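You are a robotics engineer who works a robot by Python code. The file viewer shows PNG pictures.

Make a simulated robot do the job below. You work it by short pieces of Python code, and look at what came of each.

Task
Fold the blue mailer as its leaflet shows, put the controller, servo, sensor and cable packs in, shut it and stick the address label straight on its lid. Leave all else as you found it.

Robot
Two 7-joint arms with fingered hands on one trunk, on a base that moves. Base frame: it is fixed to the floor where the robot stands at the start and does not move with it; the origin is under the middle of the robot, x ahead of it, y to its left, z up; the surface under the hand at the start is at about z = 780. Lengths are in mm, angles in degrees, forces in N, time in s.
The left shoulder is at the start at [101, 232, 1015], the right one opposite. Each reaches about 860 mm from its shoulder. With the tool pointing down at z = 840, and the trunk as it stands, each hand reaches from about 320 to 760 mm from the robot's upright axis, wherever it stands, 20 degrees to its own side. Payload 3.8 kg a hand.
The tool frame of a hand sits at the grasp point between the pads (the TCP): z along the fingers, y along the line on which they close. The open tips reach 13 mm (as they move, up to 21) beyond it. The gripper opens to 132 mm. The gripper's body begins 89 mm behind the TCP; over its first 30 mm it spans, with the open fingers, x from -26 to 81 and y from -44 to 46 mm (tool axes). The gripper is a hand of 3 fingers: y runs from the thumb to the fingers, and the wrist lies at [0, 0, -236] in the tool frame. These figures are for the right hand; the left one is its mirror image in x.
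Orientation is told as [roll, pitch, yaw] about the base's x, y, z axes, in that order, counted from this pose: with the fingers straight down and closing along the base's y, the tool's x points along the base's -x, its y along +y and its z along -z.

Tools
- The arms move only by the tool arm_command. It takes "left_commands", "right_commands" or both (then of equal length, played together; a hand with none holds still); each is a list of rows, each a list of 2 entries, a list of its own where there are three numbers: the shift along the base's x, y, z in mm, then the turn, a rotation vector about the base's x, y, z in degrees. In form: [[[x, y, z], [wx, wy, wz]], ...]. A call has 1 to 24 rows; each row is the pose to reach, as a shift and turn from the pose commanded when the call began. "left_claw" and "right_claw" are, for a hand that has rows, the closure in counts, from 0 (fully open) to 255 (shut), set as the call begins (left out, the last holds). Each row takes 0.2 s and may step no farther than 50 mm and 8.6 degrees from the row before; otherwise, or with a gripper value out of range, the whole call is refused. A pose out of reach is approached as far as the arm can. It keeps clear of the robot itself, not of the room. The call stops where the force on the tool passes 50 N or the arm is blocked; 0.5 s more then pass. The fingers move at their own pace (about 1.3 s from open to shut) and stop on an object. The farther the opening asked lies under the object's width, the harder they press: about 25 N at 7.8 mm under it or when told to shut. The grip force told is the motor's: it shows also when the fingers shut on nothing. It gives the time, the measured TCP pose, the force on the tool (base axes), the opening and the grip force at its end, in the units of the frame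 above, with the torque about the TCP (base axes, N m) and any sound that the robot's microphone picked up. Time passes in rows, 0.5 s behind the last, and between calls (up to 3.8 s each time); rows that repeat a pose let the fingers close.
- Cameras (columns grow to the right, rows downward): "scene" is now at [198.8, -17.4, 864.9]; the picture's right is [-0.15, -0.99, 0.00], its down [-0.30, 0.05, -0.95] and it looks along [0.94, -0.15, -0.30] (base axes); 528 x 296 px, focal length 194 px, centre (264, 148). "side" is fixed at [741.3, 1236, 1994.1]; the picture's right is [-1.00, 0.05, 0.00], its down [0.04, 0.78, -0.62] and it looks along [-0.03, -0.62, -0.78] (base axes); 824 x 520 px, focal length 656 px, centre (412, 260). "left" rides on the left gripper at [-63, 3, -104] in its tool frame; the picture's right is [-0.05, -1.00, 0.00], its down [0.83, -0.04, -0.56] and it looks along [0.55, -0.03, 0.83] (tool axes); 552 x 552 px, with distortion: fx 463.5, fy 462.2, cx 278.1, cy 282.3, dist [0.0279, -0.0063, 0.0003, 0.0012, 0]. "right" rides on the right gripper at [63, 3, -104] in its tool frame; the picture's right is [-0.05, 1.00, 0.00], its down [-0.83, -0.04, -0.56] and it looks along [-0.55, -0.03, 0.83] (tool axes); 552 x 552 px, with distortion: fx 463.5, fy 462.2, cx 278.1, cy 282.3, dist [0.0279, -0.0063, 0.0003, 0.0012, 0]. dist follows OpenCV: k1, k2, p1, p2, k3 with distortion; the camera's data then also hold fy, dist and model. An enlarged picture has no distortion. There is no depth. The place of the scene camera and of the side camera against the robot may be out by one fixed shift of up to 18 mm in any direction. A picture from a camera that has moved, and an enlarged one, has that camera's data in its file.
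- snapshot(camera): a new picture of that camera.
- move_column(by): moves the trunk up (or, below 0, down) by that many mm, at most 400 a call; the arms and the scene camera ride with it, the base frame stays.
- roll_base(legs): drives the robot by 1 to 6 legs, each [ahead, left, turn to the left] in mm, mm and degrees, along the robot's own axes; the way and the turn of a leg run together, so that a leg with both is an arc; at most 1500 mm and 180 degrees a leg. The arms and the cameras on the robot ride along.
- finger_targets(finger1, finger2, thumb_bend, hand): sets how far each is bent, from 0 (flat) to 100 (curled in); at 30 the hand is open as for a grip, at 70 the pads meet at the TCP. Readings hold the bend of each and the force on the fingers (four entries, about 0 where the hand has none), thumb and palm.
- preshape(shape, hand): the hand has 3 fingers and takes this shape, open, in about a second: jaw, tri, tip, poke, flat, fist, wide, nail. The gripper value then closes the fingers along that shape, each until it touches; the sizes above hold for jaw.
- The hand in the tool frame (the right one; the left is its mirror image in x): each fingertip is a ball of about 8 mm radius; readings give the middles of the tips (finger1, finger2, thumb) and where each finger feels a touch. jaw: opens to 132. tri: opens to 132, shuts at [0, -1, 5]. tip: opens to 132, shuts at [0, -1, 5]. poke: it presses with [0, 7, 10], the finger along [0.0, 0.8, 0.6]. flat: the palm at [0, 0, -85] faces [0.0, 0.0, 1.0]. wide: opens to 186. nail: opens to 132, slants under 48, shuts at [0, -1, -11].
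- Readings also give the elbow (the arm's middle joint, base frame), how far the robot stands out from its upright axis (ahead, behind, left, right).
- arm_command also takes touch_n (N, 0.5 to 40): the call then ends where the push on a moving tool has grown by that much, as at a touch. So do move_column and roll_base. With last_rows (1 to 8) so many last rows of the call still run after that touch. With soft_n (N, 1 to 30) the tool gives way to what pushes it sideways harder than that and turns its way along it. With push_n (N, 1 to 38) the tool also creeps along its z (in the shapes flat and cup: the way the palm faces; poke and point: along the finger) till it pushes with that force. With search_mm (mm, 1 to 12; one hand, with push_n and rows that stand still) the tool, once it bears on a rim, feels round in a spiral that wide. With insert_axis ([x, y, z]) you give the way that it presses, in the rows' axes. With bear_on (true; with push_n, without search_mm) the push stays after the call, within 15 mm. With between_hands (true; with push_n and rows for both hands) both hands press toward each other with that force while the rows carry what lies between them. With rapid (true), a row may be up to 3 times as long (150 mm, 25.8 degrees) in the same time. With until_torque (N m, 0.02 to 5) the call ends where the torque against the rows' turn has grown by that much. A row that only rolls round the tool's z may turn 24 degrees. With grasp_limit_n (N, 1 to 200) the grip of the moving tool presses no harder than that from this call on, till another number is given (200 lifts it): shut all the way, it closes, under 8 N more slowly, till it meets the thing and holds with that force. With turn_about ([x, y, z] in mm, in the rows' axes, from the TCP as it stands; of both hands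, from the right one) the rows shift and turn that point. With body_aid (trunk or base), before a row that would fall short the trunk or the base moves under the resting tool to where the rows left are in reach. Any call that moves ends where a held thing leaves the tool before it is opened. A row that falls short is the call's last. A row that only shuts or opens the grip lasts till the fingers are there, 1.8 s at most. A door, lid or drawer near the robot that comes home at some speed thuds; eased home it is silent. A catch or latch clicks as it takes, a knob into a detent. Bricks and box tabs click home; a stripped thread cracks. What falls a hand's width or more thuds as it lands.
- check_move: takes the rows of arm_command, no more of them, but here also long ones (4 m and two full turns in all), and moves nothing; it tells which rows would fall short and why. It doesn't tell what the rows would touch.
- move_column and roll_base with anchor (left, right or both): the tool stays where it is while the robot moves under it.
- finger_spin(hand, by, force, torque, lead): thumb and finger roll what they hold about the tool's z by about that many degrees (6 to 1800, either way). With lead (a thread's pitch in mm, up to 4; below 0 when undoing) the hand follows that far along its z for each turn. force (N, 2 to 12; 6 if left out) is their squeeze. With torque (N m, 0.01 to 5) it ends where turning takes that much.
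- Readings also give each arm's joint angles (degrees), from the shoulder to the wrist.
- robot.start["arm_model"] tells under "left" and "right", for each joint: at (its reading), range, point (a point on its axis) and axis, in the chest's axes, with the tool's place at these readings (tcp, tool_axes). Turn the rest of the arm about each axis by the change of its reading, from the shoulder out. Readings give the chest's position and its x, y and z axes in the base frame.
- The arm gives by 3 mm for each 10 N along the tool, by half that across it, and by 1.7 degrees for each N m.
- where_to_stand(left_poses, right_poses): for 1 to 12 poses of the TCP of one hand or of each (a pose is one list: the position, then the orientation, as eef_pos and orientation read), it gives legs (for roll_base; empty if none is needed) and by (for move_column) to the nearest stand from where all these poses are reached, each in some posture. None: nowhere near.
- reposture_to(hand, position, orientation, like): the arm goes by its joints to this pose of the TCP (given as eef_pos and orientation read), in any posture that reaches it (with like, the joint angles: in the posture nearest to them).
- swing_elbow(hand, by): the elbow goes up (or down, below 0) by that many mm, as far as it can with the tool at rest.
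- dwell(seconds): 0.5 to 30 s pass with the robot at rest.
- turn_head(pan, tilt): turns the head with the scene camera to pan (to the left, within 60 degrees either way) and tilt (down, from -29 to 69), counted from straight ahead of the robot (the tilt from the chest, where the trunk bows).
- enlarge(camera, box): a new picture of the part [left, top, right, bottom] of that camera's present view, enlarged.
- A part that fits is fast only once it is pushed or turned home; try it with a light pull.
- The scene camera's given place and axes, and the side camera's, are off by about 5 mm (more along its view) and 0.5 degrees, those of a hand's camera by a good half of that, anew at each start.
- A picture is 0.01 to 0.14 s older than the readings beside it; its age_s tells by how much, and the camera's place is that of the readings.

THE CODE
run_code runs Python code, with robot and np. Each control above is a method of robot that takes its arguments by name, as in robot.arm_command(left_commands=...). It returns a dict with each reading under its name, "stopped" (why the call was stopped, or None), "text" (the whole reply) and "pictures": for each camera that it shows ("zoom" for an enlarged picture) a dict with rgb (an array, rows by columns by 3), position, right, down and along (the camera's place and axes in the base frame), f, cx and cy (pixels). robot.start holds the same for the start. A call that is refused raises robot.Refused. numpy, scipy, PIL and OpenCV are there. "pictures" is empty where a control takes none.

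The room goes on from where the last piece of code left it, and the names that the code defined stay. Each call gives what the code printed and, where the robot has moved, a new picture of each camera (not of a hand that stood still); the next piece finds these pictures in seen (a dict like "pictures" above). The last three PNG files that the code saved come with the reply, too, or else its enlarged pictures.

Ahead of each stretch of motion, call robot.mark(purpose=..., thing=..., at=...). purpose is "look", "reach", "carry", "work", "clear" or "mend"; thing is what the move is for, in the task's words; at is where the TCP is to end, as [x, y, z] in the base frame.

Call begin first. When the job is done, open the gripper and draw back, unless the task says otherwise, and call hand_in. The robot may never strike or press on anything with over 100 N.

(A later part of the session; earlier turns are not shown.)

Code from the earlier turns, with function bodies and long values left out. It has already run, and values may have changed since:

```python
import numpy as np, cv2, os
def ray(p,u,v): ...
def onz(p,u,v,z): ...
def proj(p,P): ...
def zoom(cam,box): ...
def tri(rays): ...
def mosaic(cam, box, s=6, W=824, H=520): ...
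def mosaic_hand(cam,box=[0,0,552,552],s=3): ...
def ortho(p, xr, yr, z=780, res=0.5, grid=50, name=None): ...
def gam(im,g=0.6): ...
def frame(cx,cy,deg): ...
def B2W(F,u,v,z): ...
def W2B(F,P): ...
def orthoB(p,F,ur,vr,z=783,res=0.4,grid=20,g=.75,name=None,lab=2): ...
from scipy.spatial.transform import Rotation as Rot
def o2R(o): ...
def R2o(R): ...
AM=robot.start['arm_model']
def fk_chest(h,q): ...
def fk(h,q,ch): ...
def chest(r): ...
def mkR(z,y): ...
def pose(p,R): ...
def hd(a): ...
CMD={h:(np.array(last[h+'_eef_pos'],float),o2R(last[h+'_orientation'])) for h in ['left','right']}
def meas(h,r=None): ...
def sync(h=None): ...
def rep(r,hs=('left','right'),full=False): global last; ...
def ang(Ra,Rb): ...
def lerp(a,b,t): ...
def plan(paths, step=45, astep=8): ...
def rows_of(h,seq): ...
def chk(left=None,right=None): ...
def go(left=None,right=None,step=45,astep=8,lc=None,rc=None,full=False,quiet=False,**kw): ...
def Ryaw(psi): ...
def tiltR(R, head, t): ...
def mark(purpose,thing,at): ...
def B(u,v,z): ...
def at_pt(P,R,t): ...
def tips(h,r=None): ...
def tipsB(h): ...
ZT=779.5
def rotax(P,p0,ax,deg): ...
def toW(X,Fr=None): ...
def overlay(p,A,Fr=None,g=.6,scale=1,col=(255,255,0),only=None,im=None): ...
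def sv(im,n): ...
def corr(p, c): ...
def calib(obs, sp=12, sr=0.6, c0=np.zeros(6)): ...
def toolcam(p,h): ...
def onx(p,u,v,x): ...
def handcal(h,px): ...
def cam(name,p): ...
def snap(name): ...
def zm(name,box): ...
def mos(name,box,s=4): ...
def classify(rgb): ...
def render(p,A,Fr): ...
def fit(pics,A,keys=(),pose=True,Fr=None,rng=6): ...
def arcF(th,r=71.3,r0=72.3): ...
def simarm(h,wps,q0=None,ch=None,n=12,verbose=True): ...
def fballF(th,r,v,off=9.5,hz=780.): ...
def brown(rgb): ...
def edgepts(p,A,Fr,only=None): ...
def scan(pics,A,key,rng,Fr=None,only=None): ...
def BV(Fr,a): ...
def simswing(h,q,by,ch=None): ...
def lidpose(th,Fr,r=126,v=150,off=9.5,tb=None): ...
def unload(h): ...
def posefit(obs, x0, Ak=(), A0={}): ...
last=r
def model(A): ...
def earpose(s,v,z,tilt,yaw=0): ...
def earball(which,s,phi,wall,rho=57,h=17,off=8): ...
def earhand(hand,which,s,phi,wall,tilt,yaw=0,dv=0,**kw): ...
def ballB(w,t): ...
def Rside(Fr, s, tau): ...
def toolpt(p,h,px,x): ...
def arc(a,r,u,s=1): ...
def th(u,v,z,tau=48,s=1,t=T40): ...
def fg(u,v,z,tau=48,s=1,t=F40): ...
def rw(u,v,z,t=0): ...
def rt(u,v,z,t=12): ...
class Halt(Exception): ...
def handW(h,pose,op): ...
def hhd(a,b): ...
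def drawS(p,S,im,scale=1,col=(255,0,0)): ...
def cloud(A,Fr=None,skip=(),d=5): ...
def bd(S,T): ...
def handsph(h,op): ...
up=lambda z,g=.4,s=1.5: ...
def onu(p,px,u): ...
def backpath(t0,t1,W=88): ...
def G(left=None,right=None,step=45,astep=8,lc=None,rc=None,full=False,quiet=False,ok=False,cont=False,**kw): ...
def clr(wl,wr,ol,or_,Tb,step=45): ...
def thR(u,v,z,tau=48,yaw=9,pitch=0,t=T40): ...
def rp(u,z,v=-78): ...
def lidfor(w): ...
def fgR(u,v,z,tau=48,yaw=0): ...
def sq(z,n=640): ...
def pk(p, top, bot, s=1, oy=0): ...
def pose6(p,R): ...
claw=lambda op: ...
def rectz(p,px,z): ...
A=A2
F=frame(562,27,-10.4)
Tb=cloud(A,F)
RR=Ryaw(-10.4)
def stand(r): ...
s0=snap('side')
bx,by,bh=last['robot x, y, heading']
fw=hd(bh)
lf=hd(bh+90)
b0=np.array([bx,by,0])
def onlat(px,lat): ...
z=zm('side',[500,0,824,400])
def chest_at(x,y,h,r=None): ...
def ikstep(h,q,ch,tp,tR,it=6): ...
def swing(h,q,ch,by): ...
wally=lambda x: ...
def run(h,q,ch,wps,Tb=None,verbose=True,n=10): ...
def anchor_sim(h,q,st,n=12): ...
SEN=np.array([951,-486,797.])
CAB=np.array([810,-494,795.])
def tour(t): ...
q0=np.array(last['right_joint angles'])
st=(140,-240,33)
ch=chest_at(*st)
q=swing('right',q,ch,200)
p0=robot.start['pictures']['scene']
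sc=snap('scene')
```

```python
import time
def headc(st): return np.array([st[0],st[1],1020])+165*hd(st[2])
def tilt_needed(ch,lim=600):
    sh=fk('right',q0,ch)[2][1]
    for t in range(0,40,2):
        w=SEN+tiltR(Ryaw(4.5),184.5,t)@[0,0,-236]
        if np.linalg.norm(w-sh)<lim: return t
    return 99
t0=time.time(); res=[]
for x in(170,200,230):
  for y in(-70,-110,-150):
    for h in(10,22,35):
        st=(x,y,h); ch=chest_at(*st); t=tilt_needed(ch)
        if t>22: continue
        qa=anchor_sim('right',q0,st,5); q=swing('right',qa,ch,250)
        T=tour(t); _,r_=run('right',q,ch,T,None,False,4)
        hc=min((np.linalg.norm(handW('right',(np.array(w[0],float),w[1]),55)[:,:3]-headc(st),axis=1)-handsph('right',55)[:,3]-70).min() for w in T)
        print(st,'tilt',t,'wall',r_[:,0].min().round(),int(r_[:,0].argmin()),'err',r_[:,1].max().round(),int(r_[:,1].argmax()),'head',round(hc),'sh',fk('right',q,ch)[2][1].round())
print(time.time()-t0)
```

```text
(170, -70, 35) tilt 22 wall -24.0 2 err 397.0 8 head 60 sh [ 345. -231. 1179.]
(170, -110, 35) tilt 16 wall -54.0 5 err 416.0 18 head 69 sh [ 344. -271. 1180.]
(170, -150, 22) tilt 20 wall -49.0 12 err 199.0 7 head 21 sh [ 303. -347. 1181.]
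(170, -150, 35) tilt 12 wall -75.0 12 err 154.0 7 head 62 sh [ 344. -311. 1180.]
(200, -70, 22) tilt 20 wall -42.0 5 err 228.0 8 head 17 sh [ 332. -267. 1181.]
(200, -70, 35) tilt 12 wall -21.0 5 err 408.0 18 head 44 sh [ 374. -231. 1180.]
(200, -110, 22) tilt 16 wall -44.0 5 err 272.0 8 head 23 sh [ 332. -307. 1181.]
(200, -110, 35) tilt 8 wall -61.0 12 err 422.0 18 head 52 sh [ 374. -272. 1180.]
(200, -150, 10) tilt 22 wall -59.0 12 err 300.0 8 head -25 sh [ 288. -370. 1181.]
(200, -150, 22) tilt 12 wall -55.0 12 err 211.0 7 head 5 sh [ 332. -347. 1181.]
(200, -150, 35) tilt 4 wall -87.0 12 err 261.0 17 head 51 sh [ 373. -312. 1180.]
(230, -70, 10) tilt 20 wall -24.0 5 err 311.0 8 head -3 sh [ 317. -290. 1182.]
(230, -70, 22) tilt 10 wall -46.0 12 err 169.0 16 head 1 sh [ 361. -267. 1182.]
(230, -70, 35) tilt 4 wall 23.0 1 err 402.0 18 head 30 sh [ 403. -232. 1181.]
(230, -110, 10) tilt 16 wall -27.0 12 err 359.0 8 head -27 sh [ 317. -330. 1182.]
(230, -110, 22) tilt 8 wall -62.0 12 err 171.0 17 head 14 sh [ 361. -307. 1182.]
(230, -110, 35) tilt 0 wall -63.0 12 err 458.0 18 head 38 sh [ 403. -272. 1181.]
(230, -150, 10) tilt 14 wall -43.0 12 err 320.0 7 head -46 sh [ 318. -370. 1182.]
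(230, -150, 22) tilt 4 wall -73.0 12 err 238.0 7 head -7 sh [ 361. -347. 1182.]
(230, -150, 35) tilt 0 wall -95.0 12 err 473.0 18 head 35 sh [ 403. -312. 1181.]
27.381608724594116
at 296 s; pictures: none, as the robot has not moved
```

```python
def tour(t,tc=0):
    Rs=tiltR(Ryaw(4.5),184.5,t); Rb=tiltR(RR,169.6,t); Rc=tiltR(Ryaw(21),201,tc); Rb2=tiltR(RR,169.6,tc)
    top=lambda R,v=-38:[(B(5,v,1060),R),(B(70,-70,1100),R),((790,-170,1085),R)]
    return top(RR)+[(SEN+[-25,25,110],Rs),(SEN,Rs),(SEN+[-25,25,110],Rs)]+top(Rb)[::-1]+[(B(15,-38,820),Rb)]+top(RR)+[(CAB+[15,20,90],Rc),(CAB,Rc),(CAB+[15,20,90],Rc)]+top(Rb2,30)[::-1]+[(B(15,38,817),Rb2)]
def ride(h,st):
    q=np.array(last[h+'_joint angles']); p,R,pts,_=fk(h,q,chest_at(*st)); return p,R,pts
t0=time.time()
for st in [(170,-70,35),(170,-110,35),(200,-40,35),(200,-70,35),(200,-110,35),(230,-70,35),(230,-40,30),(230,-70,22),(200,-110,22),(170,-70,50),(200,-70,45)]:
    ch=chest_at(*st); t=tilt_needed(ch)
    qa=anchor_sim('right',q0,st,5)
    for sw in(-120,0,120):
        T=tour(t); q=swing('right',qa,ch,sw) if sw else qa
        _,r_=run('right',q,ch,T,None,False,3)
        print(st,sw,'tilt',t,'wall',r_[:,0].min().round(),int(r_[:,0].argmin()),'err',r_[:,1].max().round(),int(r_[:,1].argmax()),'sh',fk('right',q,ch)[2][1].round())
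print(time.time()-t0)
```

```text
(170, -70, 35) -120 tilt 22 wall 33.0 16 err 156.0 9 sh [ 349. -237. 1154.]
(170, -70, 35) 0 tilt 22 wall 35.0 6 err 0.0 6 sh [ 351. -232. 1162.]
(170, -70, 35) 120 tilt 22 wall 28.0 6 err 0.0 3 sh [ 349. -230. 1173.]
(170, -110, 35) -120 tilt 16 wall 9.0 13 err 0.0 13 sh [ 350. -276. 1155.]
(170, -110, 35) 0 tilt 16 wall 9.0 15 err 0.0 3 sh [ 351. -272. 1162.]
(170, -110, 35) 120 tilt 16 wall 9.0 13 err 0.0 6 sh [ 349. -270. 1173.]
(200, -40, 35) -120 tilt 18 wall 38.0 13 err 166.0 19 sh [ 379. -207. 1153.]
(200, -40, 35) 0 tilt 18 wall 52.0 6 err 20.0 9 sh [ 381. -203. 1161.]
(200, -40, 35) 120 tilt 18 wall 51.0 6 err 20.0 9 sh [ 378. -200. 1174.]
(200, -70, 35) -120 tilt 12 wall 9.0 15 err 165.0 19 sh [ 380. -237. 1154.]
(200, -70, 35) 0 tilt 12 wall 34.0 16 err 0.0 3 sh [ 381. -232. 1162.]
(200, -70, 35) 120 tilt 12 wall 20.0 16 err 0.0 3 sh [ 379. -230. 1173.]
(200, -110, 35) -120 tilt 8 wall -2.0 15 err 0.0 6 sh [ 380. -276. 1155.]
(200, -110, 35) 0 tilt 8 wall 1.0 15 err 0.0 3 sh [ 381. -272. 1162.]
(200, -110, 35) 120 tilt 8 wall -20.0 13 err 0.0 6 sh [ 379. -270. 1173.]
(230, -70, 35) -120 tilt 4 wall -7.0 15 err 190.0 19 sh [ 410. -236. 1155.]
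(230, -70, 35) 0 tilt 4 wall 25.0 16 err 0.0 3 sh [ 411. -232. 1162.]
(230, -70, 35) 120 tilt 4 wall -24.0 14 err 41.0 14 sh [ 409. -230. 1173.]
(230, -40, 30) -120 tilt 10 wall 16.0 15 err 258.0 19 sh [ 395. -221. 1155.]
(230, -40, 30) 0 tilt 10 wall 43.0 16 err 0.0 3 sh [ 396. -217. 1162.]
(230, -40, 30) 120 tilt 10 wall 19.0 13 err 225.0 9 sh [ 394. -215. 1173.]
(230, -70, 22) -120 tilt 10 wall -25.0 14 err 0.0 3 sh [ 369. -272. 1156.]
(230, -70, 22) 0 tilt 10 wall -16.0 14 err 0.0 3 sh [ 370. -268. 1163.]
(230, -70, 22) 120 tilt 10 wall 0.0 13 err 0.0 3 sh [ 368. -266. 1172.]
(200, -110, 22) -120 tilt 16 wall -45.0 14 err 0.0 3 sh [ 339. -311. 1157.]
(200, -110, 22) 0 tilt 16 wall -40.0 14 err 0.0 3 sh [ 340. -308. 1164.]
(200, -110, 22) 120 tilt 16 wall -18.0 13 err 0.0 6 sh [ 338. -306. 1173.]
(170, -70, 50) -120 tilt 20 wall 33.0 15 err 250.0 9 sh [ 386. -187. 1151.]
(170, -70, 50) 0 tilt 20 wall 35.0 15 err 297.0 9 sh [ 387. -180. 1161.]
(170, -70, 50) 120 tilt 20 wall 27.0 15 err 254.0 9 sh [ 382. -180. 1178.]
(200, -70, 45) -120 tilt 10 wall 15.0 15 err 52.0 9 sh [ 406. -204. 1153.]
(200, -70, 45) 0 tilt 10 wall 13.0 15 err 41.0 19 sh [ 407. -198. 1162.]
(200, -70, 45) 120 tilt 10 wall 44.0 6 err 245.0 9 sh [ 403. -197. 1175.]
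23.558346271514893
at 296 s; pictures: none, as the robot has not moved
```

```python
st=(212,-55,33); ch=chest_at(*st); t=tilt_needed(ch); print(t)
def leg_to(st):
    bx,by,bh=last['robot x, y, heading']; dh=st[2]-bh; m=np.radians(bh+dh/2); d=np.array(st[:2])-[bx,by]
    k=np.sinc(np.radians(dh/2)/np.pi); return [float((np.cos(m)*d[0]+np.sin(m)*d[1])/k),float((-np.sin(m)*d[0]+np.cos(m)*d[1])/k),float(dh)]
print(leg_to(st))
w=[(B(5,-38,1060),RR)]
assert chk(None,w)
mark('reach','sensor pack',SEN)
G(right=w,step=48,rc=claw(66),quiet=True)
r_=robot.roll_base(legs=[leg_to(st)],anchor='right'); rep(r_,full=True); sync(); print(r_['robot x, y, heading'],r_['stands out'],r_['chest position'])
```

```text
12
[102.05507008896569, -87.63300327203105, 57.6]
chk: every row is in reach
right joints allow a turn about the tool's z of: [200.0, -150.0] | stops so far: 1, the hardest at 53 N
R p [559.4, -12.3, 1060.6] o [0.1, -0.2, -10.4] F [0.2, -0.4, 0.5] M [-0.03, -0.01, 0.0] open 65.9 ff [0.0, 0.0, 0.1, 0.0, 0.0, 0.0] d [-0.7 -1.   0.6]
stops so far: 1, the hardest at 53 N
L p [215.3, 373.2, 928.9] o [-0.1, 0.0, 166.5] F [-0.4, -0.1, -0.1] M [0.01, 0.02, -0.02] open 63.6 ff [0.1, 0.0, 0.1, 0.0, 0.0, 0.1] d [-254.7  123.2   -6.1]
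   tips [[-12.3, 41.1, 4.9], [11.4, 40.0, 4.8], [-0.4, -41.0, 3.6]] bend [51.0, 51.0, 51.0] q [-64.6, 97.5, 72.6, 144.0, -85.6, 74.8, 92.2] elbow [-70.2, 422.0, 1243.7]
R p [557.7, -19.6, 1060.8] o [0.2, -0.4, -11.3] F [0.4, -0.4, 0.1] M [-0.01, -0.02, -0.01] open 65.9 ff [0.0, 0.0, 0.0, 0.1, 0.0, 0.0] d [-2.4 -8.3  0.8]
   tips [[11.8, 41.0, 5.4], [-12.3, 40.8, 4.5], [-0.1, -41.6, 4.0]] bend [50.0, 50.0, 50.0] q [110.0, 72.0, -62.1, 133.5, 115.3, -93.9, 41.8] elbow [682.8, -288.9, 1266.5]
[207.0, -54.4, 31.9] [378.0, 280.0, 629.0, 512.0] [219.8, -51.2, 1152.2]
at 306 s; pictures: scene, right, left, side
```

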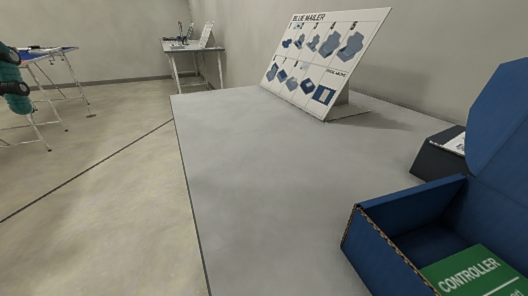

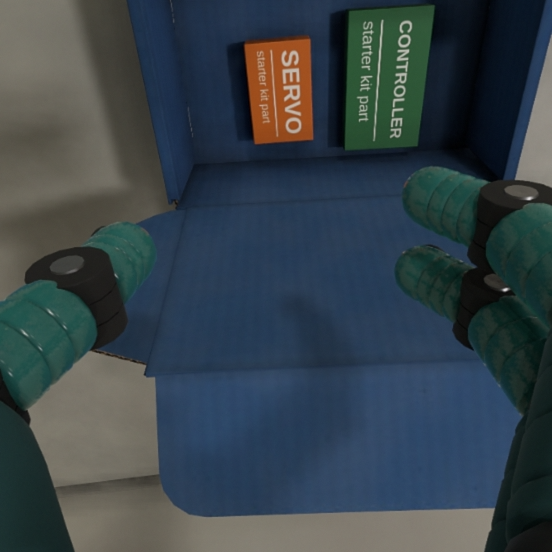

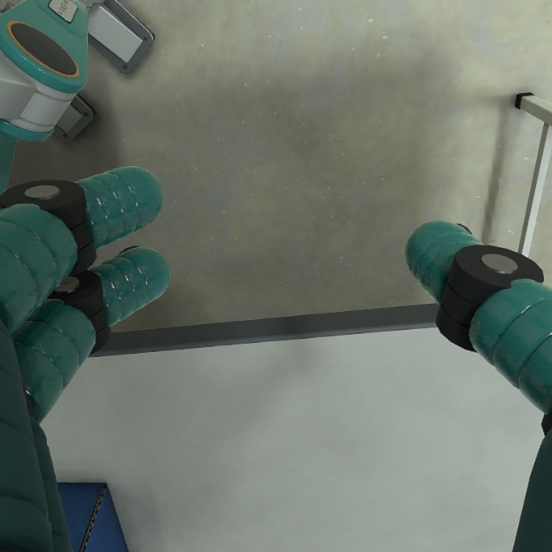

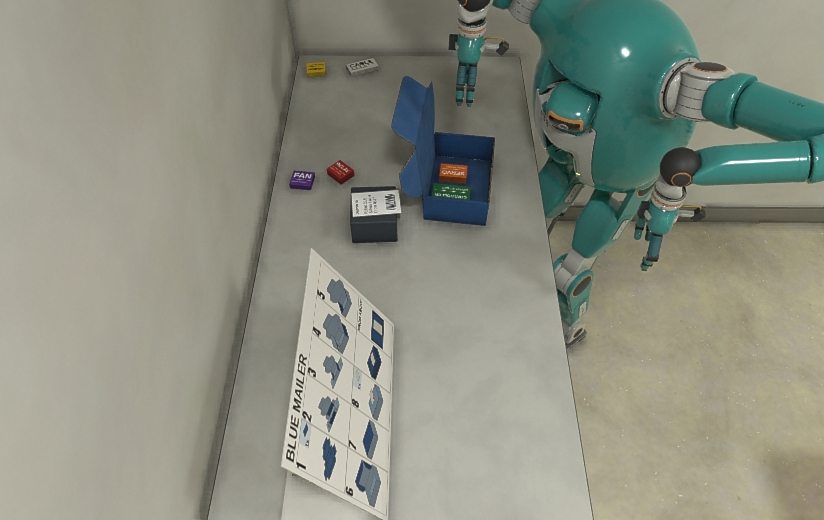

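```python
r=snap('right')
C1=rectz(r,[(244,42),(311,38),(313,140),(254,144)],ZT+23); print([W2B(F,c).round(1) for c in C1])
C2=rectz(r,[(348,10),(434,5),(417,146),(345,150)],ZT+20.5); print([W2B(F,c).round(1) for c in C2])
sv(overlay(r,A,F,scale=1.6),'a.png')
q0=np.array(last['right_joint angles']); ch=chest(last); t=tilt_needed(ch); print(t)
T=tour(14); run('right',q0,ch,T[1:],Tb);
print(chk(None,T[1:5]))
print([round(bd(handW('right',lerp((np.array(a[0],float),a[1]),(np.array(b[0],float),b[1]),s),66),Tb)) for a,b in zip(T[:3],T[1:4]) for s in(.25,.5,.75,1)])
```

```text
c [572.3 -19.  802.5] len [46.5, 70.5, 46.2, 71.1] ang [78.7, -10.5, -100.4, 169.7]
[array([-17.3, -66.6, 802.5]), array([-16.6, -20.1, 802.5]), array([ 53.8, -20.3, 802.5]), array([ 53.8, -66.4, 802.5])]
c [584.9  57.  800. ] len [57.4, 95.1, 56.6, 95.6] ang [78.3, -11.1, -101.3, 169.4]
[array([-31.3,   5.3, 800. ]), array([-29.9,  62.7, 800. ]), array([ 65.2,  61.6, 800. ]), array([ 64.3,   5. , 800. ])]
12
[ 618.  -54. 1100.] wall 185 err 0.0 forearm 208 q [ 109.   82.  -59.  125.  118. -101.   25.] el [ 667. -341. 1268.]
[ 790. -170. 1085.] wall 110 err 0.0 forearm 231 q [  97.   96.  -62.  101.  108. -102.  -17.] el [ 632. -414. 1251.]
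[ 926. -461.  907.] wall 45 err 0.0 forearm 248 q [ 70. 108. -86.  70. 118. -54. -88.] el [ 586. -470. 1233.]
[ 951. -486.  797.] wall 54 err 0.0 forearm 283 q [  60.   92.  -88.   50.  132.  -46. -103.] el [ 631. -439. 1158.]
[ 926. -461.  907.] wall 52 err 0.0 forearm 291 q [ 71. 108. -86.  70. 118. -54. -88.] el [ 586. -470. 1234.]
[ 790. -170. 1085.] wall 37 err 0.0 forearm 225 q [ 95. 100. -59. 114.  97. -98.  -9.] el [ 619. -429. 1254.]
[ 618.  -54. 1100.] wall 99 err 0.0 forearm 226 q [ 110.   77.  -56.  133.  110. -107.   36.] el [ 676. -314. 1270.]
[ 560.  -11. 1060.] wall 220 err 0.0 forearm 197 q [ 112.   62.  -61.  137.  108. -104.   53.] el [ 691. -233. 1265.]
[570. -13. 820.] wall 296 err 0.0 forearm 39 q [ 85.  54. -86. 137.  61. -92.  57.] el [ 703. -226. 1110.]
[ 560.  -11. 1060.] wall 251 err 0.0 forearm 52 q [107.  69. -59. 132. 114. -96.  42.] el [ 691. -276. 1251.]
[ 618.  -54. 1100.] wall 188 err 0.0 forearm 199 q [ 106.   81.  -55.  125.  118. -102.   26.] el [ 671. -338. 1259.]
[ 790. -170. 1085.] wall 111 err 0.0 forearm 229 q [  93.   96.  -58.  101.  107. -103.  -17.] el [ 634. -414. 1245.]
[ 825. -474.  885.] wall 33 err 0.0 forearm 243 q [  66.  115.  -87.   82.  120.  -61. -103.] el [ 557. -485. 1254.]
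[ 810. -494.  795.] wall 36 err 0.0 forearm 315 q [  59.  108.  -95.   79.  126.  -47. -109.] el [ 581. -478. 1223.]
[ 825. -474.  885.] wall 35 err 0.0 forearm 317 q [  66.  115.  -87.   82.  120.  -61. -103.] el [ 557. -485. 1254.]
[ 790. -170. 1085.] wall 33 err 0.0 forearm 243 q [  92.   95.  -55.  101.  107. -104.  -16.] el [ 635. -414. 1243.]
[ 618.  -54. 1100.] wall 112 err 0.0 forearm 226 q [ 104.   80.  -53.  125.  118. -103.   27.] el [ 674. -337. 1254.]
[ 572.   56. 1060.] wall 203 err 0.0 forearm 169 q [108.  57. -61. 119. 109. -99.  41.] el [ 697. -210. 1240.]
[584.  62. 817.] wall 316 err 0.0 forearm 11 q [ 85.  50. -79. 118.  76. -81.  39.] el [ 701. -209. 1105.]
chk: every row is in reach
True
[90, 86, 81, 77, 42, 30, 47, 90, 141, 203, 158, 112]
at 306 s; pictures: scene, side, a.png
```

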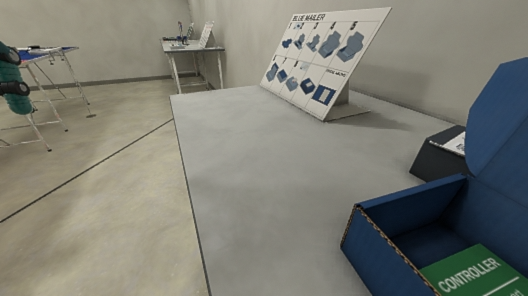

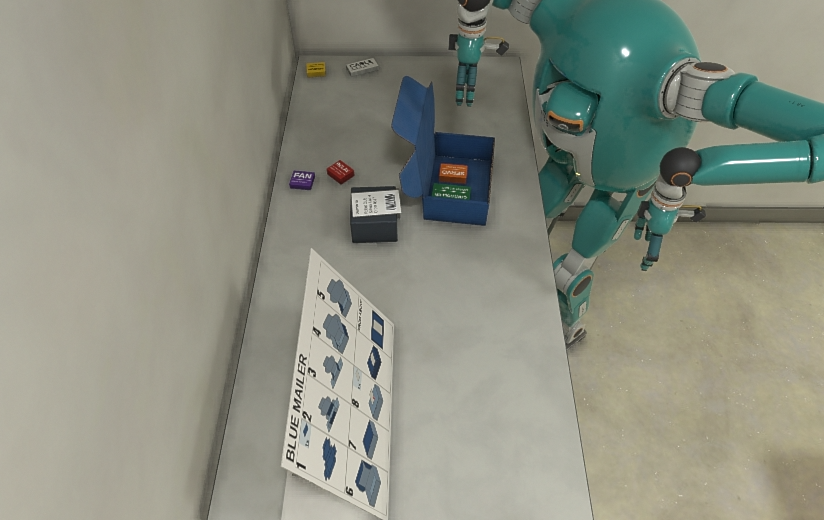

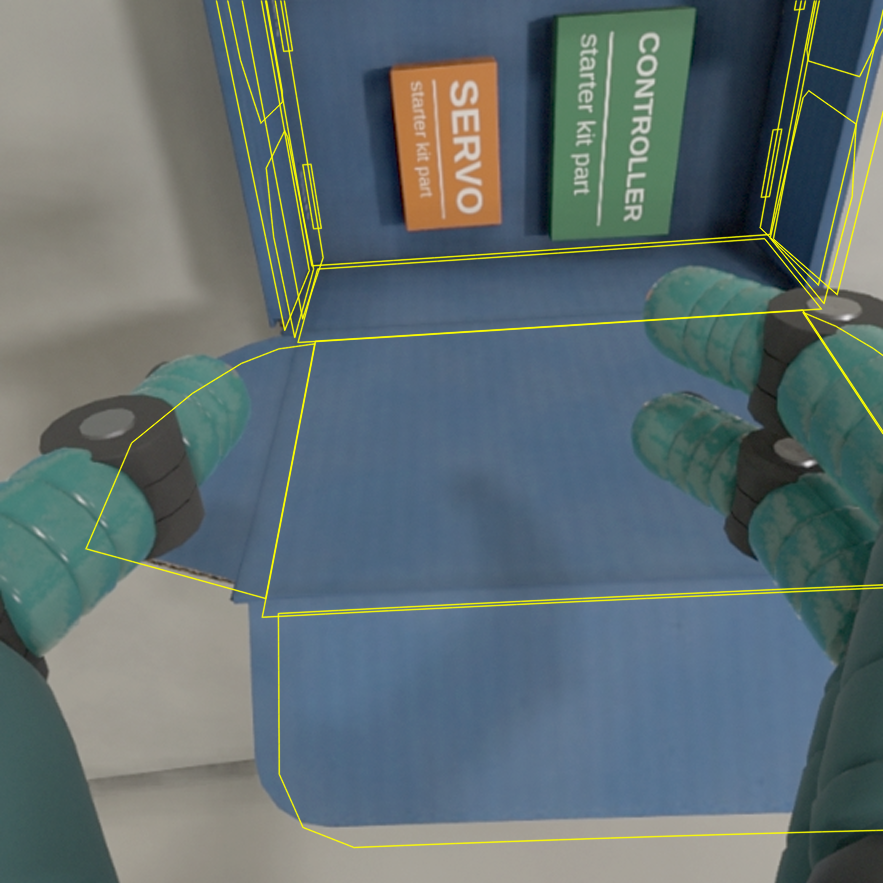

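```python
F=frame(562.3,21.2,-10.7); Tb=cloud(A,F); RR=Ryaw(-10.7)
Rs=tiltR(Ryaw(4.5),184.5,14); SEN=np.array([951,-492,797.])
G(right=[(B(70,-70,1100),RR),((790,-180,1085),RR)],step=48,quiet=True,full=True)
assert last['right_elbow'][1]>-450
G(right=[(SEN+[-20,12,85],Rs)],step=45,quiet=True,full=True)
```

```text
right joints allow a turn about the tool's z of: [190.0, -150.0] | stops so far: 1, the hardest at 53 N
R p [791.2, -178.5, 1086.5] o [0.0, 0.2, -10.6] F [-0.1, 0.5, -0.1] M [-0.03, 0.01, 0.0] open 65.9 ff [0.0, 0.0, 0.0, 0.0, 0.0, 0.0] d [1.2 1.5 1.5]
   tips [[11.8, 41.0, 5.4], [-12.3, 40.8, 4.5], [-0.1, -41.6, 4.0]] bend [50.0, 50.0, 50.0] q [94.2, 96.8, -60.4, 100.2, 107.4, -102.1, -18.3] elbow [627.2, -415.2, 1253.3]
right joints allow a turn about the tool's z of: [260.0, -80.0] | stops so far: 1, the hardest at 53 N
R p [928.2, -476.8, 881.4] o [0.2, -13.8, 4.5] F [0.5, 0.3, -0.4] M [0.01, -0.04, -0.01] open 65.9 ff [0.0, 0.0, 0.0, 0.0, 0.0, 0.1] d [-2.8  3.2 -0.6]
   tips [[11.8, 41.0, 5.4], [-12.3, 40.8, 4.5], [-0.1, -41.6, 4.0]] bend [50.0, 50.0, 50.0] q [59.5, 104.3, -79.2, 64.9, 121.9, -51.9, -93.0] elbow [592.0, -464.7, 1219.9]
at 310 s; pictures: scene, right, side
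```

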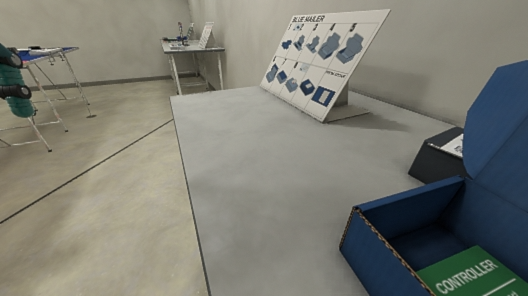

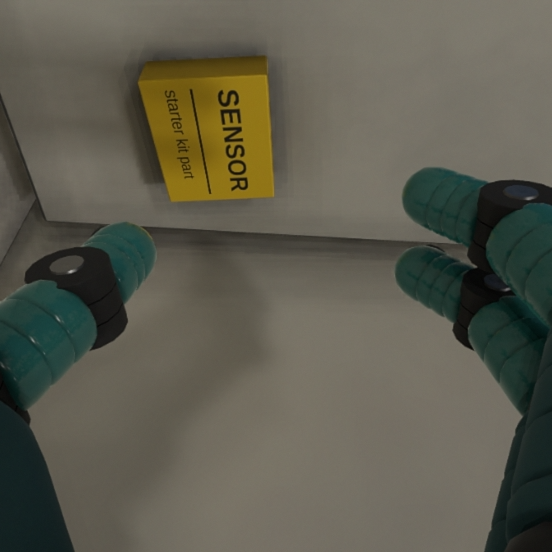

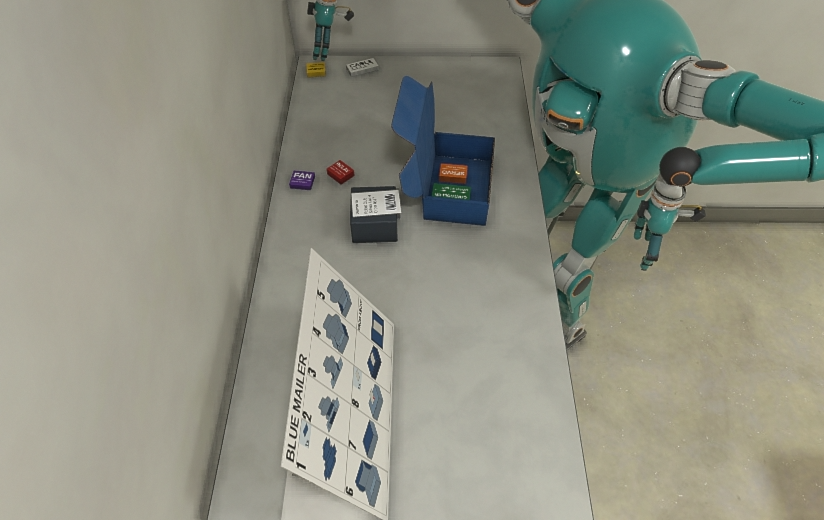

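```python
r=snap('right'); C=rectz(r,[(138,81),(268,74),(274,197),(170,202)],ZT+16.5)
print('table corner',onz(r,46,220,ZT))
cS=C.mean(0); 
for t in(8,10,12,14):
    R_=tiltR(Ryaw(4.3),184.3,t); P=np.array([cS[0],cS[1],ZT+16])-R_@[0,0,4.5]*[1,1,0]
    print(t,P.round(1),np.linalg.norm(P+R_@[0,0,-236]-fk('right',np.array(last['right_joint angles']),chest(last))[2][1]).round()); chk(None,[(P,R_)])
```

```text
c [ 947.  -501.2  796. ] len [48.1, 55.8, 47.9, 55.8] ang [94.5, 3.6, -85.5, -176.2]
table corner [1002.53052196 -592.81807906  779.5       ]
8 [ 946.3 -501.3  795.5] 613.0
chk: every row is in reach
10 [ 946.2 -501.3  795.5] 607.0
chk: every row is in reach
12 [ 946.  -501.3  795.5] 600.0
chk: every row is in reach
14 [ 945.9 -501.3  795.5] 594.0
chk: every row is in reach
at 310 s; pictures: scene, side
```

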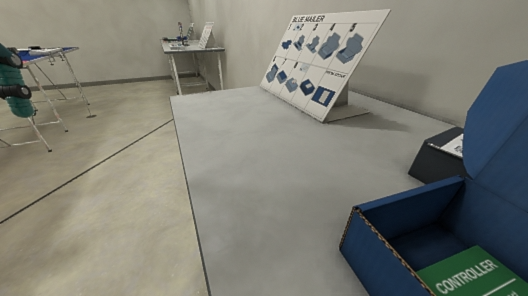

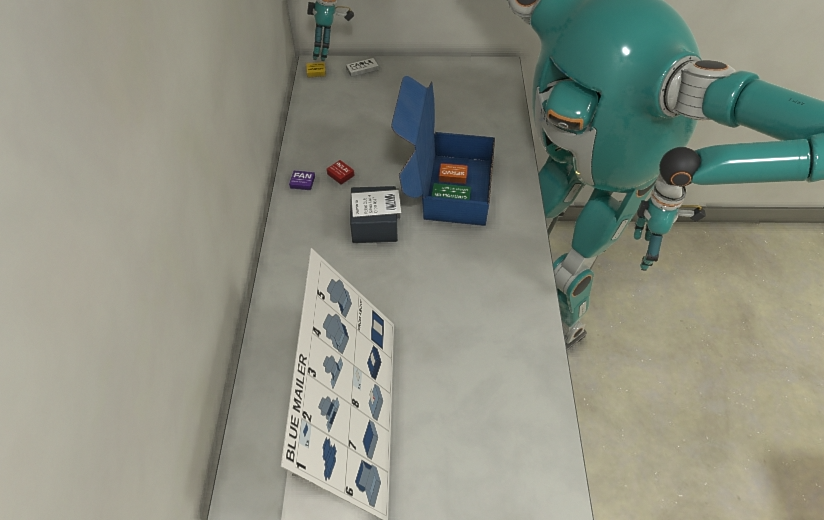

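```python
Rs=tiltR(Ryaw(4.0),184,10); SEN=np.array([946.0,-501.3,ZT+17]); dr=(meas('right')[0]-CMD['right'][0])*0.6
mark('reach','sensor pack',SEN)
G(right=[(SEN-dr+[-4,0,32],Rs),(SEN-dr,Rs)],step=[30,16],quiet=True,full=True); print(tips('right').round(1))
```

```text
right joints allow a turn about the tool's z of: [290.0, -60.0] | stops so far: 1, the hardest at 53 N
R p [947.2, -501.5, 797.4] o [0.3, -9.9, 4.1] F [0.5, 0.7, -0.3] M [-0.02, -0.01, -0.02] open 65.9 ff [0.0, 0.1, 0.1, 0.0, 0.0, 0.0] d [-0.5  1.7  0.5]
   tips [[11.8, 41.0, 5.4], [-12.3, 40.8, 4.5], [-0.1, -41.6, 4.0]] bend [50.0, 50.0, 50.0] q [54.0, 85.8, -77.2, 36.2, 128.0, -57.4, -107.0] elbow [637.1, -427.9, 1133.2]
[[ 933.6 -461.3  790.3]
 [ 957.1 -459.9  795.3]
 [ 951.  -542.9  793.3]]
at 312 s; pictures: scene, right, side
```

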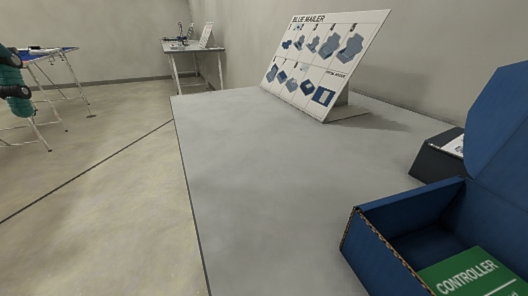

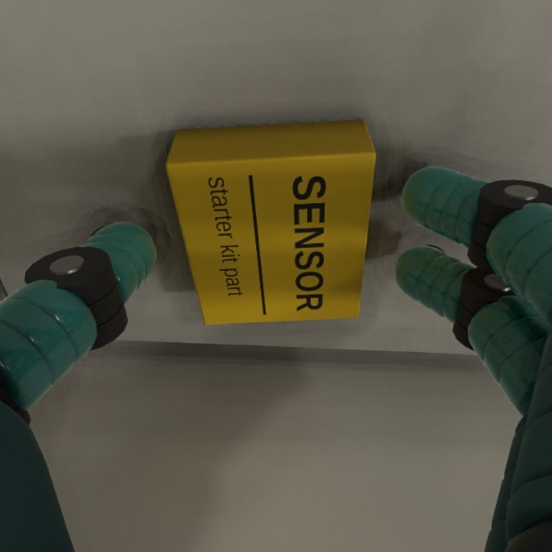

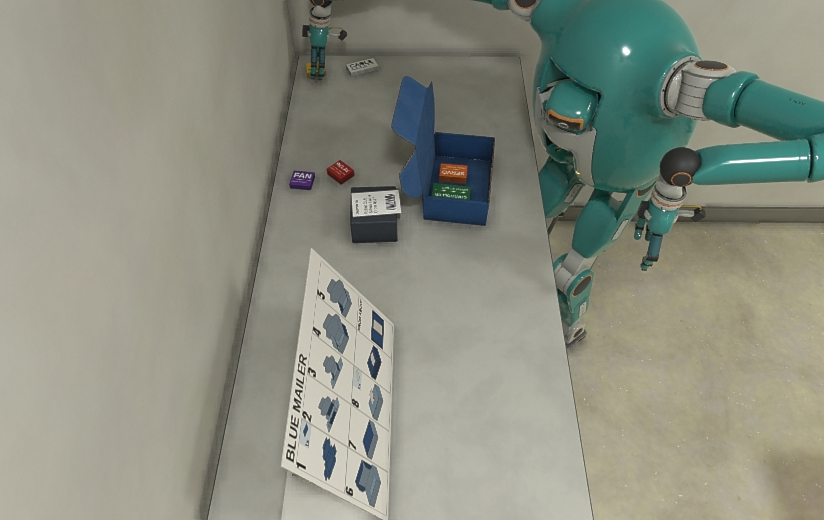

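```python
P=CMD['right'][0]-[0,0,2.2]
G(right=[(P,Rs)]*4,rc=255,grasp_limit_n=12,quiet=True,full=True)
zg=meas('right')[0][2]-ZT; print('tcp over pack bottom',zg)
cC=W2B(F,C2.mean(0)); cV=W2B(F,C1.mean(0)); print(cC,cV)
Rb=tiltR(RR,169.3,10)
back=[(SEN+[-15,20,95],Rs),((790,-180,1095),Rb),(B(70,-60,1105),Rb),(B(0,20,1060),Rb),(B(12,cC[1]-2,900),Rb),(B(cC[0],cC[1]-2,ZT+20.5+zg),Rb)]
run('right',np.array(last['right_joint angles']),chest(last),back,Tb); chk(None,back); clr(None,back,64,50,Tb)
print(min((np.linalg.norm(handW('right',(np.array(w[0],float),w[1]),55)[:,:3]-headc(last['robot x, y, heading']),axis=1)-handsph('right',55)[:,3]-70).min() for w in back))
```

```text
right joints allow a turn about the tool's z of: [290.0, -60.0] | stops so far: 1, the hardest at 53 N
R p [946.5, -500.2, 795.6] o [0.5, -9.9, 4.0] F [-0.1, 0.8, 3.8] M [0.15, 0.05, -0.07] open 46.3 ff [3.3, 0.4, 0.0, 0.0, 0.5, 0.0] d [-1.2  3.   0.9]
   tips [[11.7, 31.6, 5.2], [-11.9, 32.1, 5.4], [-0.7, -31.5, 3.0]] bend [55.0, 56.0, 56.0] q [53.9, 85.6, -77.1, 35.9, 128.2, -57.5, -107.1] elbow [633.7, -422.6, 1129.7]
tcp over pack bottom 16.100000000000023
[ 15.51419567  39.4121494  800.        ] [ 17.27383017 -37.61752183 802.5       ]
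[ 931. -481.  892.] wall 65 err 0.0 forearm 264 q [ 61. 101. -77.  58. 120. -61. -94.] el [ 604. -458. 1209.]
[ 790. -180. 1095.] wall 44 err 0.0 forearm 240 q [  89.   99.  -52.  109.  100. -101.  -13.] el [ 617. -430. 1251.]
[ 620.  -51. 1105.] wall 98 err 0.0 forearm 225 q [ 105.   76.  -51.  129.  111. -108.   33.] el [ 678. -314. 1258.]
[ 566.   41. 1060.] wall 225 err 0.0 forearm 168 q [ 108.   55.  -60.  126.  104. -105.   49.] el [ 693. -195. 1244.]
[581.  56. 900.] wall 334 err 0.0 forearm 62 q [ 92.  50. -74. 126.  79. -95.  49.] el [ 701. -189. 1149.]
[584.  55. 816.] wall 337 err 0.0 forearm 14 q [ 84.  47. -81. 122.  67. -89.  48.] el [ 695. -190. 1100.]
chk: every row is in reach
[(1001, 137, 33), (992, 137, 65), (983, 137, 97), (945, 137, 120), (909, 137, 143), (873, 137, 165), (838, 137, 188), (805, 137, 197), (769, 137, 165), (731, 137, 138), (694, 137, 116), (658, 137, 98), (616, 137, 62), (575, 137, 37), (533, 137, 40), (492, 137, 54), (451, 137, 82), (415, 137, 87), (379, 137, 93), (343, 137, 103), (344, 137, 86), (341, 137, 76), (339, 137, 67), (334, 137, 46), (333, 137, 20), (338, 137, 7)]
57.87183240502344
at 313 s; pictures: scene, right, side
```

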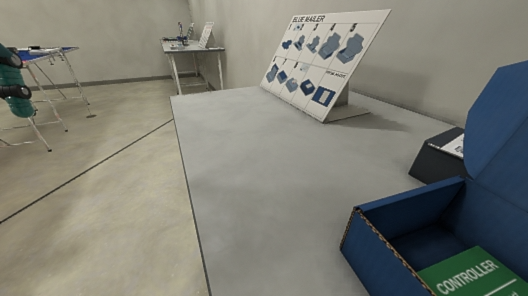

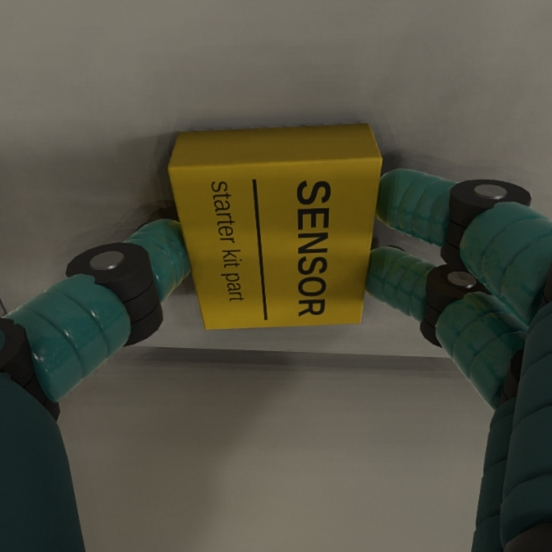

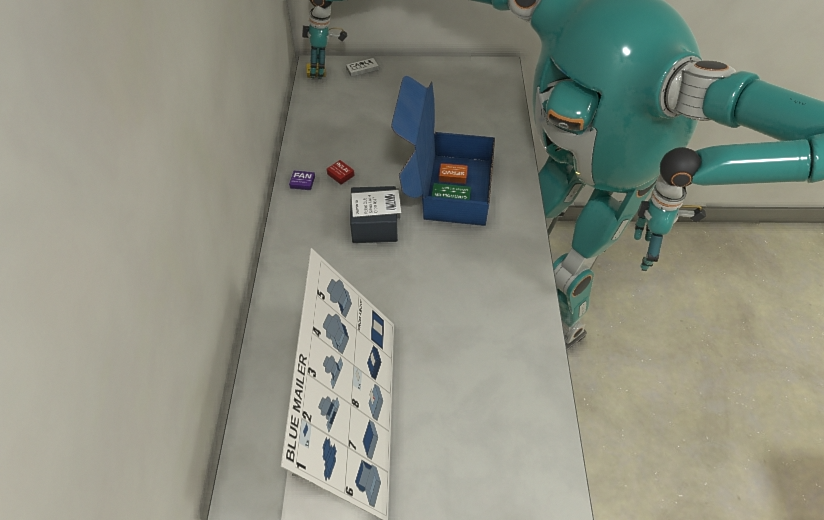

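```python
mark('carry','sensor pack',back[-1][0])
G(right=[(P+[0,0,3],Rs),(P+[0,0,6],Rs),(P+[-2,2,25],Rs),back[0]],step=[10,10,20,40],quiet=True,full=True)
assert 40<last['right_opening']<49 and last['right_finger forces'][4]>6
G(right=back[1:5],step=45,quiet=True,full=True); print(W2B(F,meas('right')[0]))
```

```text
right joints allow a turn about the tool's z of: [270.0, -70.0] | stops so far: 1, the hardest at 53 N
R p [931.3, -481.9, 893.2] o [0.3, -9.9, 4.0] F [0.4, -0.6, 0.2] M [0.03, 0.0, -0.01] open 43.1 ff [5.6, 5.5, 0.0, 0.0, 11.1, 0.0] d [ 0.3 -0.6  1.7]
   tips [[11.8, 30.2, 4.4], [-11.4, 30.0, 4.7], [0.9, -30.6, 4.3]] bend [57.0, 57.0, 57.0] q [59.7, 101.1, -74.6, 57.2, 119.8, -61.5, -94.6] elbow [604.6, -459.6, 1208.0]
right joints allow a turn about the tool's z of: [130.0, -220.0] | stops so far: 1, the hardest at 53 N
R p [582.6, 60.3, 897.7] o [0.0, -10.0, -10.4] F [-0.8, 0.1, -0.9] M [-0.02, -0.03, 0.01] open 42.8 ff [5.3, 5.3, 0.0, 0.1, 10.6, 0.0] d [ 1.6  4.6 -2.3]
   tips [[11.8, 29.1, 4.6], [-12.2, 29.2, 4.6], [0.9, -30.6, 4.3]] bend [57.0, 57.0, 57.0] q [97.4, 50.2, -80.2, 125.3, 80.4, -89.2, 49.0] elbow [698.7, -183.4, 1173.4]
[ 12.68747511  42.18919264 897.7       ]
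at 319 s; pictures: scene, right, side
```

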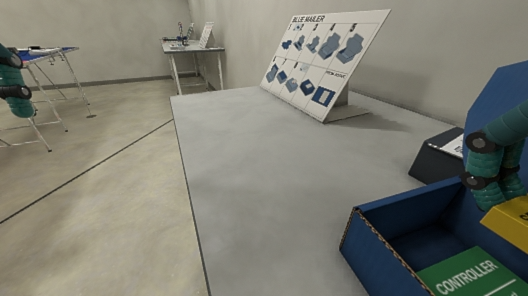

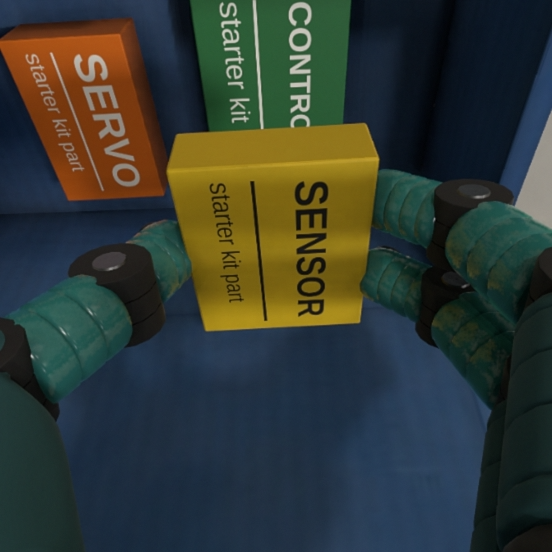

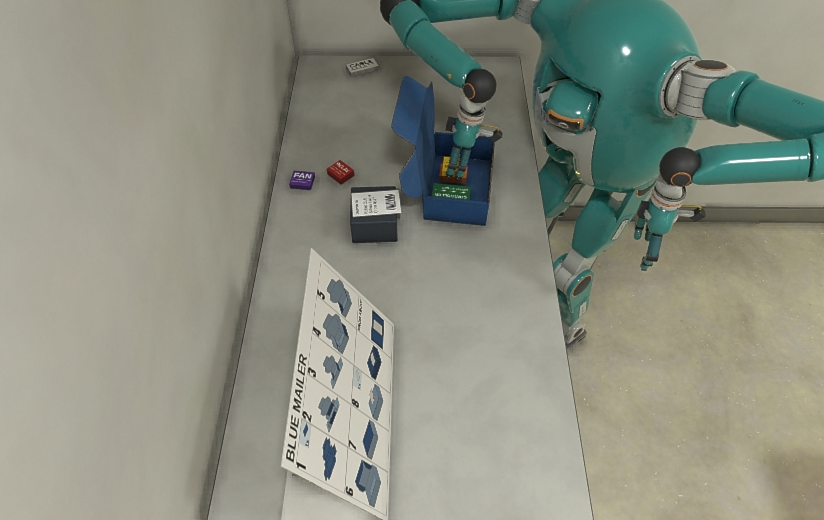

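```python
r=snap('right'); off=W2B(F,(onz(r,165,196,ZT+23)+onz(r,69,199,ZT+23))/2)-W2B(F,(C1[2]+C1[3])/2); print('off',off.round(1))
assert np.abs(off[:2]).max()<5
dr=meas('right')[0]-CMD['right'][0]
tg=B(cC[0]+off[0],cC[1]+off[1]-1.5,ZT+20.5+zg+0.5)
G(right=[(tg+[0,0,22]-dr,Rb)],step=32,quiet=True); dr=meas('right')[0]-CMD['right'][0]; print(W2B(F,meas('right')[0]),last['right_elbow'])
G(right=[(tg-dr,Rb)],step=12,quiet=True); print(W2B(F,meas('right')[0]),last['right_elbow'])
```

```text
off [0.6 1.  0. ]
right joints allow a turn about the tool's z of: [130.0, -230.0] | stops so far: 1, the hardest at 53 N
R p [582.6, 53.6, 837.9] o [0.0, -10.0, -10.4] F [-0.1, 0.4, 0.3] M [-0.03, -0.05, 0.01] open 42.8 ff [5.3, 5.4, 0.0, 0.1, 10.5, 0.0] d [-1.2  1.7 -3. ]
[ 13.93144143  35.6056869  837.9       ] [698.5, -185.0, 1140.7]
right joints allow a turn about the tool's z of: [140.0, -230.0] | stops so far: 1, the hardest at 53 N
R p [585.5, 56.4, 818.8] o [0.0, -10.0, -10.4] F [0.2, 0.0, 0.7] M [0.02, 0.04, -0.03] open 42.8 ff [5.3, 5.2, 0.0, 0.1, 10.5, 0.0] d [-1.   1.6 -0.8]
[ 16.26115202  38.89543592 818.8       ] [698.4, -181.2, 1128.6]
at 321 s; pictures: scene, right, side
```

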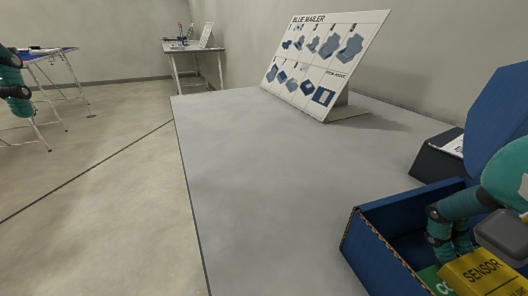

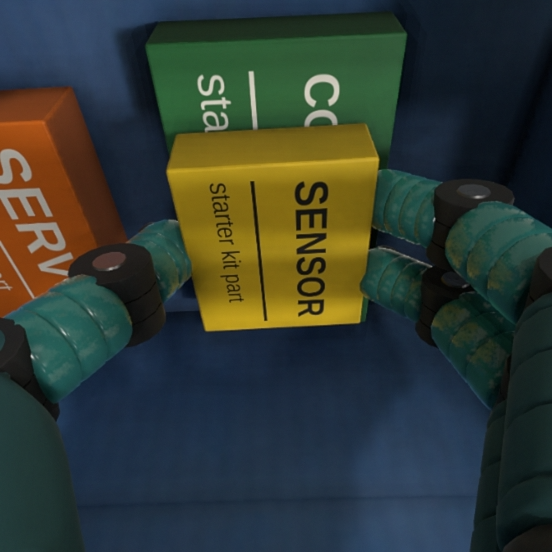

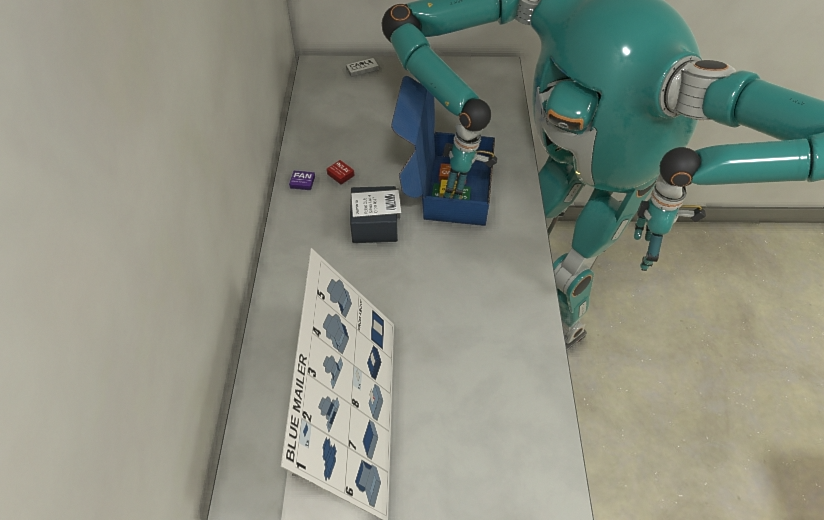

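```python
wally=lambda x:-560-(x-200)*55/800
CAB=np.array([806,-507,ZT+15.]); Rc=Ryaw(20)
P=CMD['right'][0]-[0,0,2]
out=[(P,Rb),(P+[0,-1,25],Rb),(B(8,30,900),Rb),(B(5,0,1060),RR),(B(70,-70,1100),RR),((790,-185,1085),Ryaw(0)),(CAB+[8,12,85],Rc)]
ret=[(CAB,Rc),(CAB+[15,25,95],Rc),((790,-185,1095),Ryaw(0)),(B(70,-70,1105),RR),(B(5,-36,1060),RR),(B(14,-37,900),RR),(B(17,-37,818),RR)]
_,r_=run('right',np.array(last['right_joint angles']),chest(last),out+ret,Tb); c_=clr(None,out+ret,64,60,Tb)
assert chk(None,out) and r_[:7,0].min()>25 and r_[:,1].max()<1
mark('clear','sensor pack',B(8,30,900))
G(right=out[:1],quiet=True)
G(right=out[:3],rc=claw(58),step=[10,25,45],quiet=True)
sv(gam(snap('right')['rgb'],.6),'a.png')
mark('reach','cable pack',CAB)
G(right=out[3:6],rc=claw(62),step=48,quiet=True,full=True)
assert last['right_elbow'][1]>-455
G(right=out[6:],step=45,quiet=True,full=True)
```

```text
[587.  55. 818.] wall 356 err 0.0 forearm 26 q [ 90.  47. -87. 122.  69. -84.  49.] el [ 698. -183. 1128.]
[587.  54. 843.] wall 353 err 0.0 forearm 28 q [ 92.  49. -85. 124.  72. -85.  49.] el [ 700. -186. 1143.]
[576.  49. 900.] wall 351 err 0.0 forearm 45 q [ 98.  51. -80. 128.  81. -89.  51.] el [ 701. -188. 1178.]
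[ 567.   20. 1060.] wall 289 err 0.0 forearm 91 q [109.  65. -64. 126. 112. -95.  40.] el [ 690. -250. 1259.]
[ 618.  -61. 1100.] wall 188 err 0.0 forearm 195 q [ 107.   83.  -58.  126.  118. -101.   25.] el [ 663. -348. 1268.]
[ 790. -185. 1085.] wall 111 err 0.0 forearm 232 q [  94.   98.  -61.  101.  107. -102.  -29.] el [ 623. -423. 1253.]
[ 814. -495.  880.] wall 38 err 0.0 forearm 246 q [  68.  115.  -94.   81.  122.  -59. -106.] el [ 550. -488. 1257.]
[ 806. -507.  794.] wall 42 err 0.0 forearm 316 q [  62.  107. -101.   77.  129.  -46. -112.] el [ 579. -477. 1224.]
[ 821. -482.  890.] wall 43 err 0.0 forearm 318 q [  70.  115.  -92.   81.  120.  -61. -104.] el [ 552. -487. 1257.]
[ 790. -185. 1095.] wall 39 err 0.0 forearm 253 q [  95.   97.  -60.  100.  108. -103.  -29.] el [ 624. -421. 1254.]
[ 618.  -61. 1105.] wall 114 err 0.0 forearm 236 q [ 107.   82.  -57.  125.  119. -102.   25.] el [ 664. -347. 1267.]
[ 561.  -15. 1060.] wall 195 err 0.0 forearm 200 q [107.  71. -61. 132. 114. -95.  41.] el [ 685. -284. 1258.]
[569. -18. 900.] wall 253 err 0.0 forearm 85 q [ 89.  67. -74. 137.  86. -84.  42.] el [ 698. -285. 1172.]
[572. -18. 818.] wall 255 err 0.0 forearm 32 q [ 80.  63. -81. 132.  72. -79.  42.] el [ 697. -282. 1122.]
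[(339, 137, 5), (337, 137, 13), (334, 137, 28), (334, 137, 48), (348, 137, 69), (358, 137, 76), (367, 137, 83), (376, 137, 98), (408, 137, 88), (441, 137, 83), (474, 137, 77), (516, 137, 49), (558, 137, 31), (601, 137, 30), (644, 137, 55), (687, 137, 91), (716, 137, 101), (745, 137, 119), (768, 137, 143), (791, 137, 173), (816, 137, 179), (842, 137, 156), (869, 137, 133), (897, 137, 110), (927, 137, 88), (933, 137, 45), (940, 137, 2), (932, 137, 34), (926, 137, 66), (920, 137, 98), (892, 137, 120), (865, 137, 143), (838, 137, 166), (814, 137, 189), (790, 137, 169), (768, 137, 142), (744, 137, 121), (716, 137, 104), (688, 137, 95), (645, 137, 60), (602, 137, 38), (559, 137, 38), (516, 137, 54), (474, 137, 81), (436, 137, 87), (400, 137, 98), (401, 137, 82), (404, 137, 73), (400, 137, 58), (395, 137, 42), (393, 137, 19), (395, 137, 6)]
chk: every row is in reach
right joints allow a turn about the tool's z of: [140.0, -230.0] | stops so far: 1, the hardest at 53 N
R p [585.4, 56.7, 818.3] o [0.1, -10.0, -10.4] F [0.0, 0.4, 1.6] M [0.09, 0.02, -0.03] open 42.8 ff [8.0, 5.2, 0.0, 0.0, 10.9, 0.0] d [-1.1  1.9  0.7]
right joints allow a turn about the tool's z of: [120.0, -220.0] | stops so far: 1, the hardest at 53 N
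R p [574.7, 52.1, 898.5] o [0.1, -10.0, -10.4] F [0.1, -0.5, -0.6] M [0.01, 0.0, -0.01] open 57.5 ff [0.0, 0.0, 0.1, 0.1, 0.0, 0.1] d [-1.   2.9 -1.5]
right joints allow a turn about the tool's z of: [200.0, -140.0] | stops so far: 1, the hardest at 53 N
R p [790.0, -184.0, 1085.8] o [0.1, 0.0, 0.2] F [-0.1, 0.0, 0.3] M [-0.03, 0.01, 0.01] open 61.4 ff [0.0, 0.1, 0.0, 0.1, 0.0, 0.0] d [0.  1.  0.8]
   tips [[11.4, 39.4, 6.2], [-12.5, 38.6, 5.6], [-0.5, -40.3, 3.8]] bend [51.0, 51.0, 51.0] q [92.4, 97.7, -59.0, 100.7, 107.2, -101.7, -29.7] elbow [623.4, -425.2, 1252.1]
right joints allow a turn about the tool's z of: [280.0, -60.0] | stops so far: 1, the hardest at 53 N
R p [813.4, -494.3, 881.5] o [0.0, 0.0, 20.0] F [0.4, -0.9, 0.6] M [-0.01, -0.03, -0.02] open 61.4 ff [0.0, 0.0, 0.0, 0.1, 0.1, 0.0] d [-0.6  0.7  2. ]
   tips [[11.4, 39.4, 6.2], [-12.5, 38.6, 5.6], [-0.5, -40.3, 3.8]] bend [51.0, 51.0, 51.0] q [69.3, 115.3, -94.3, 80.8, 121.6, -59.2, -106.0] elbow [551.7, -486.1, 1255.0]
at 329 s; pictures: scene, right, side, a.png
```

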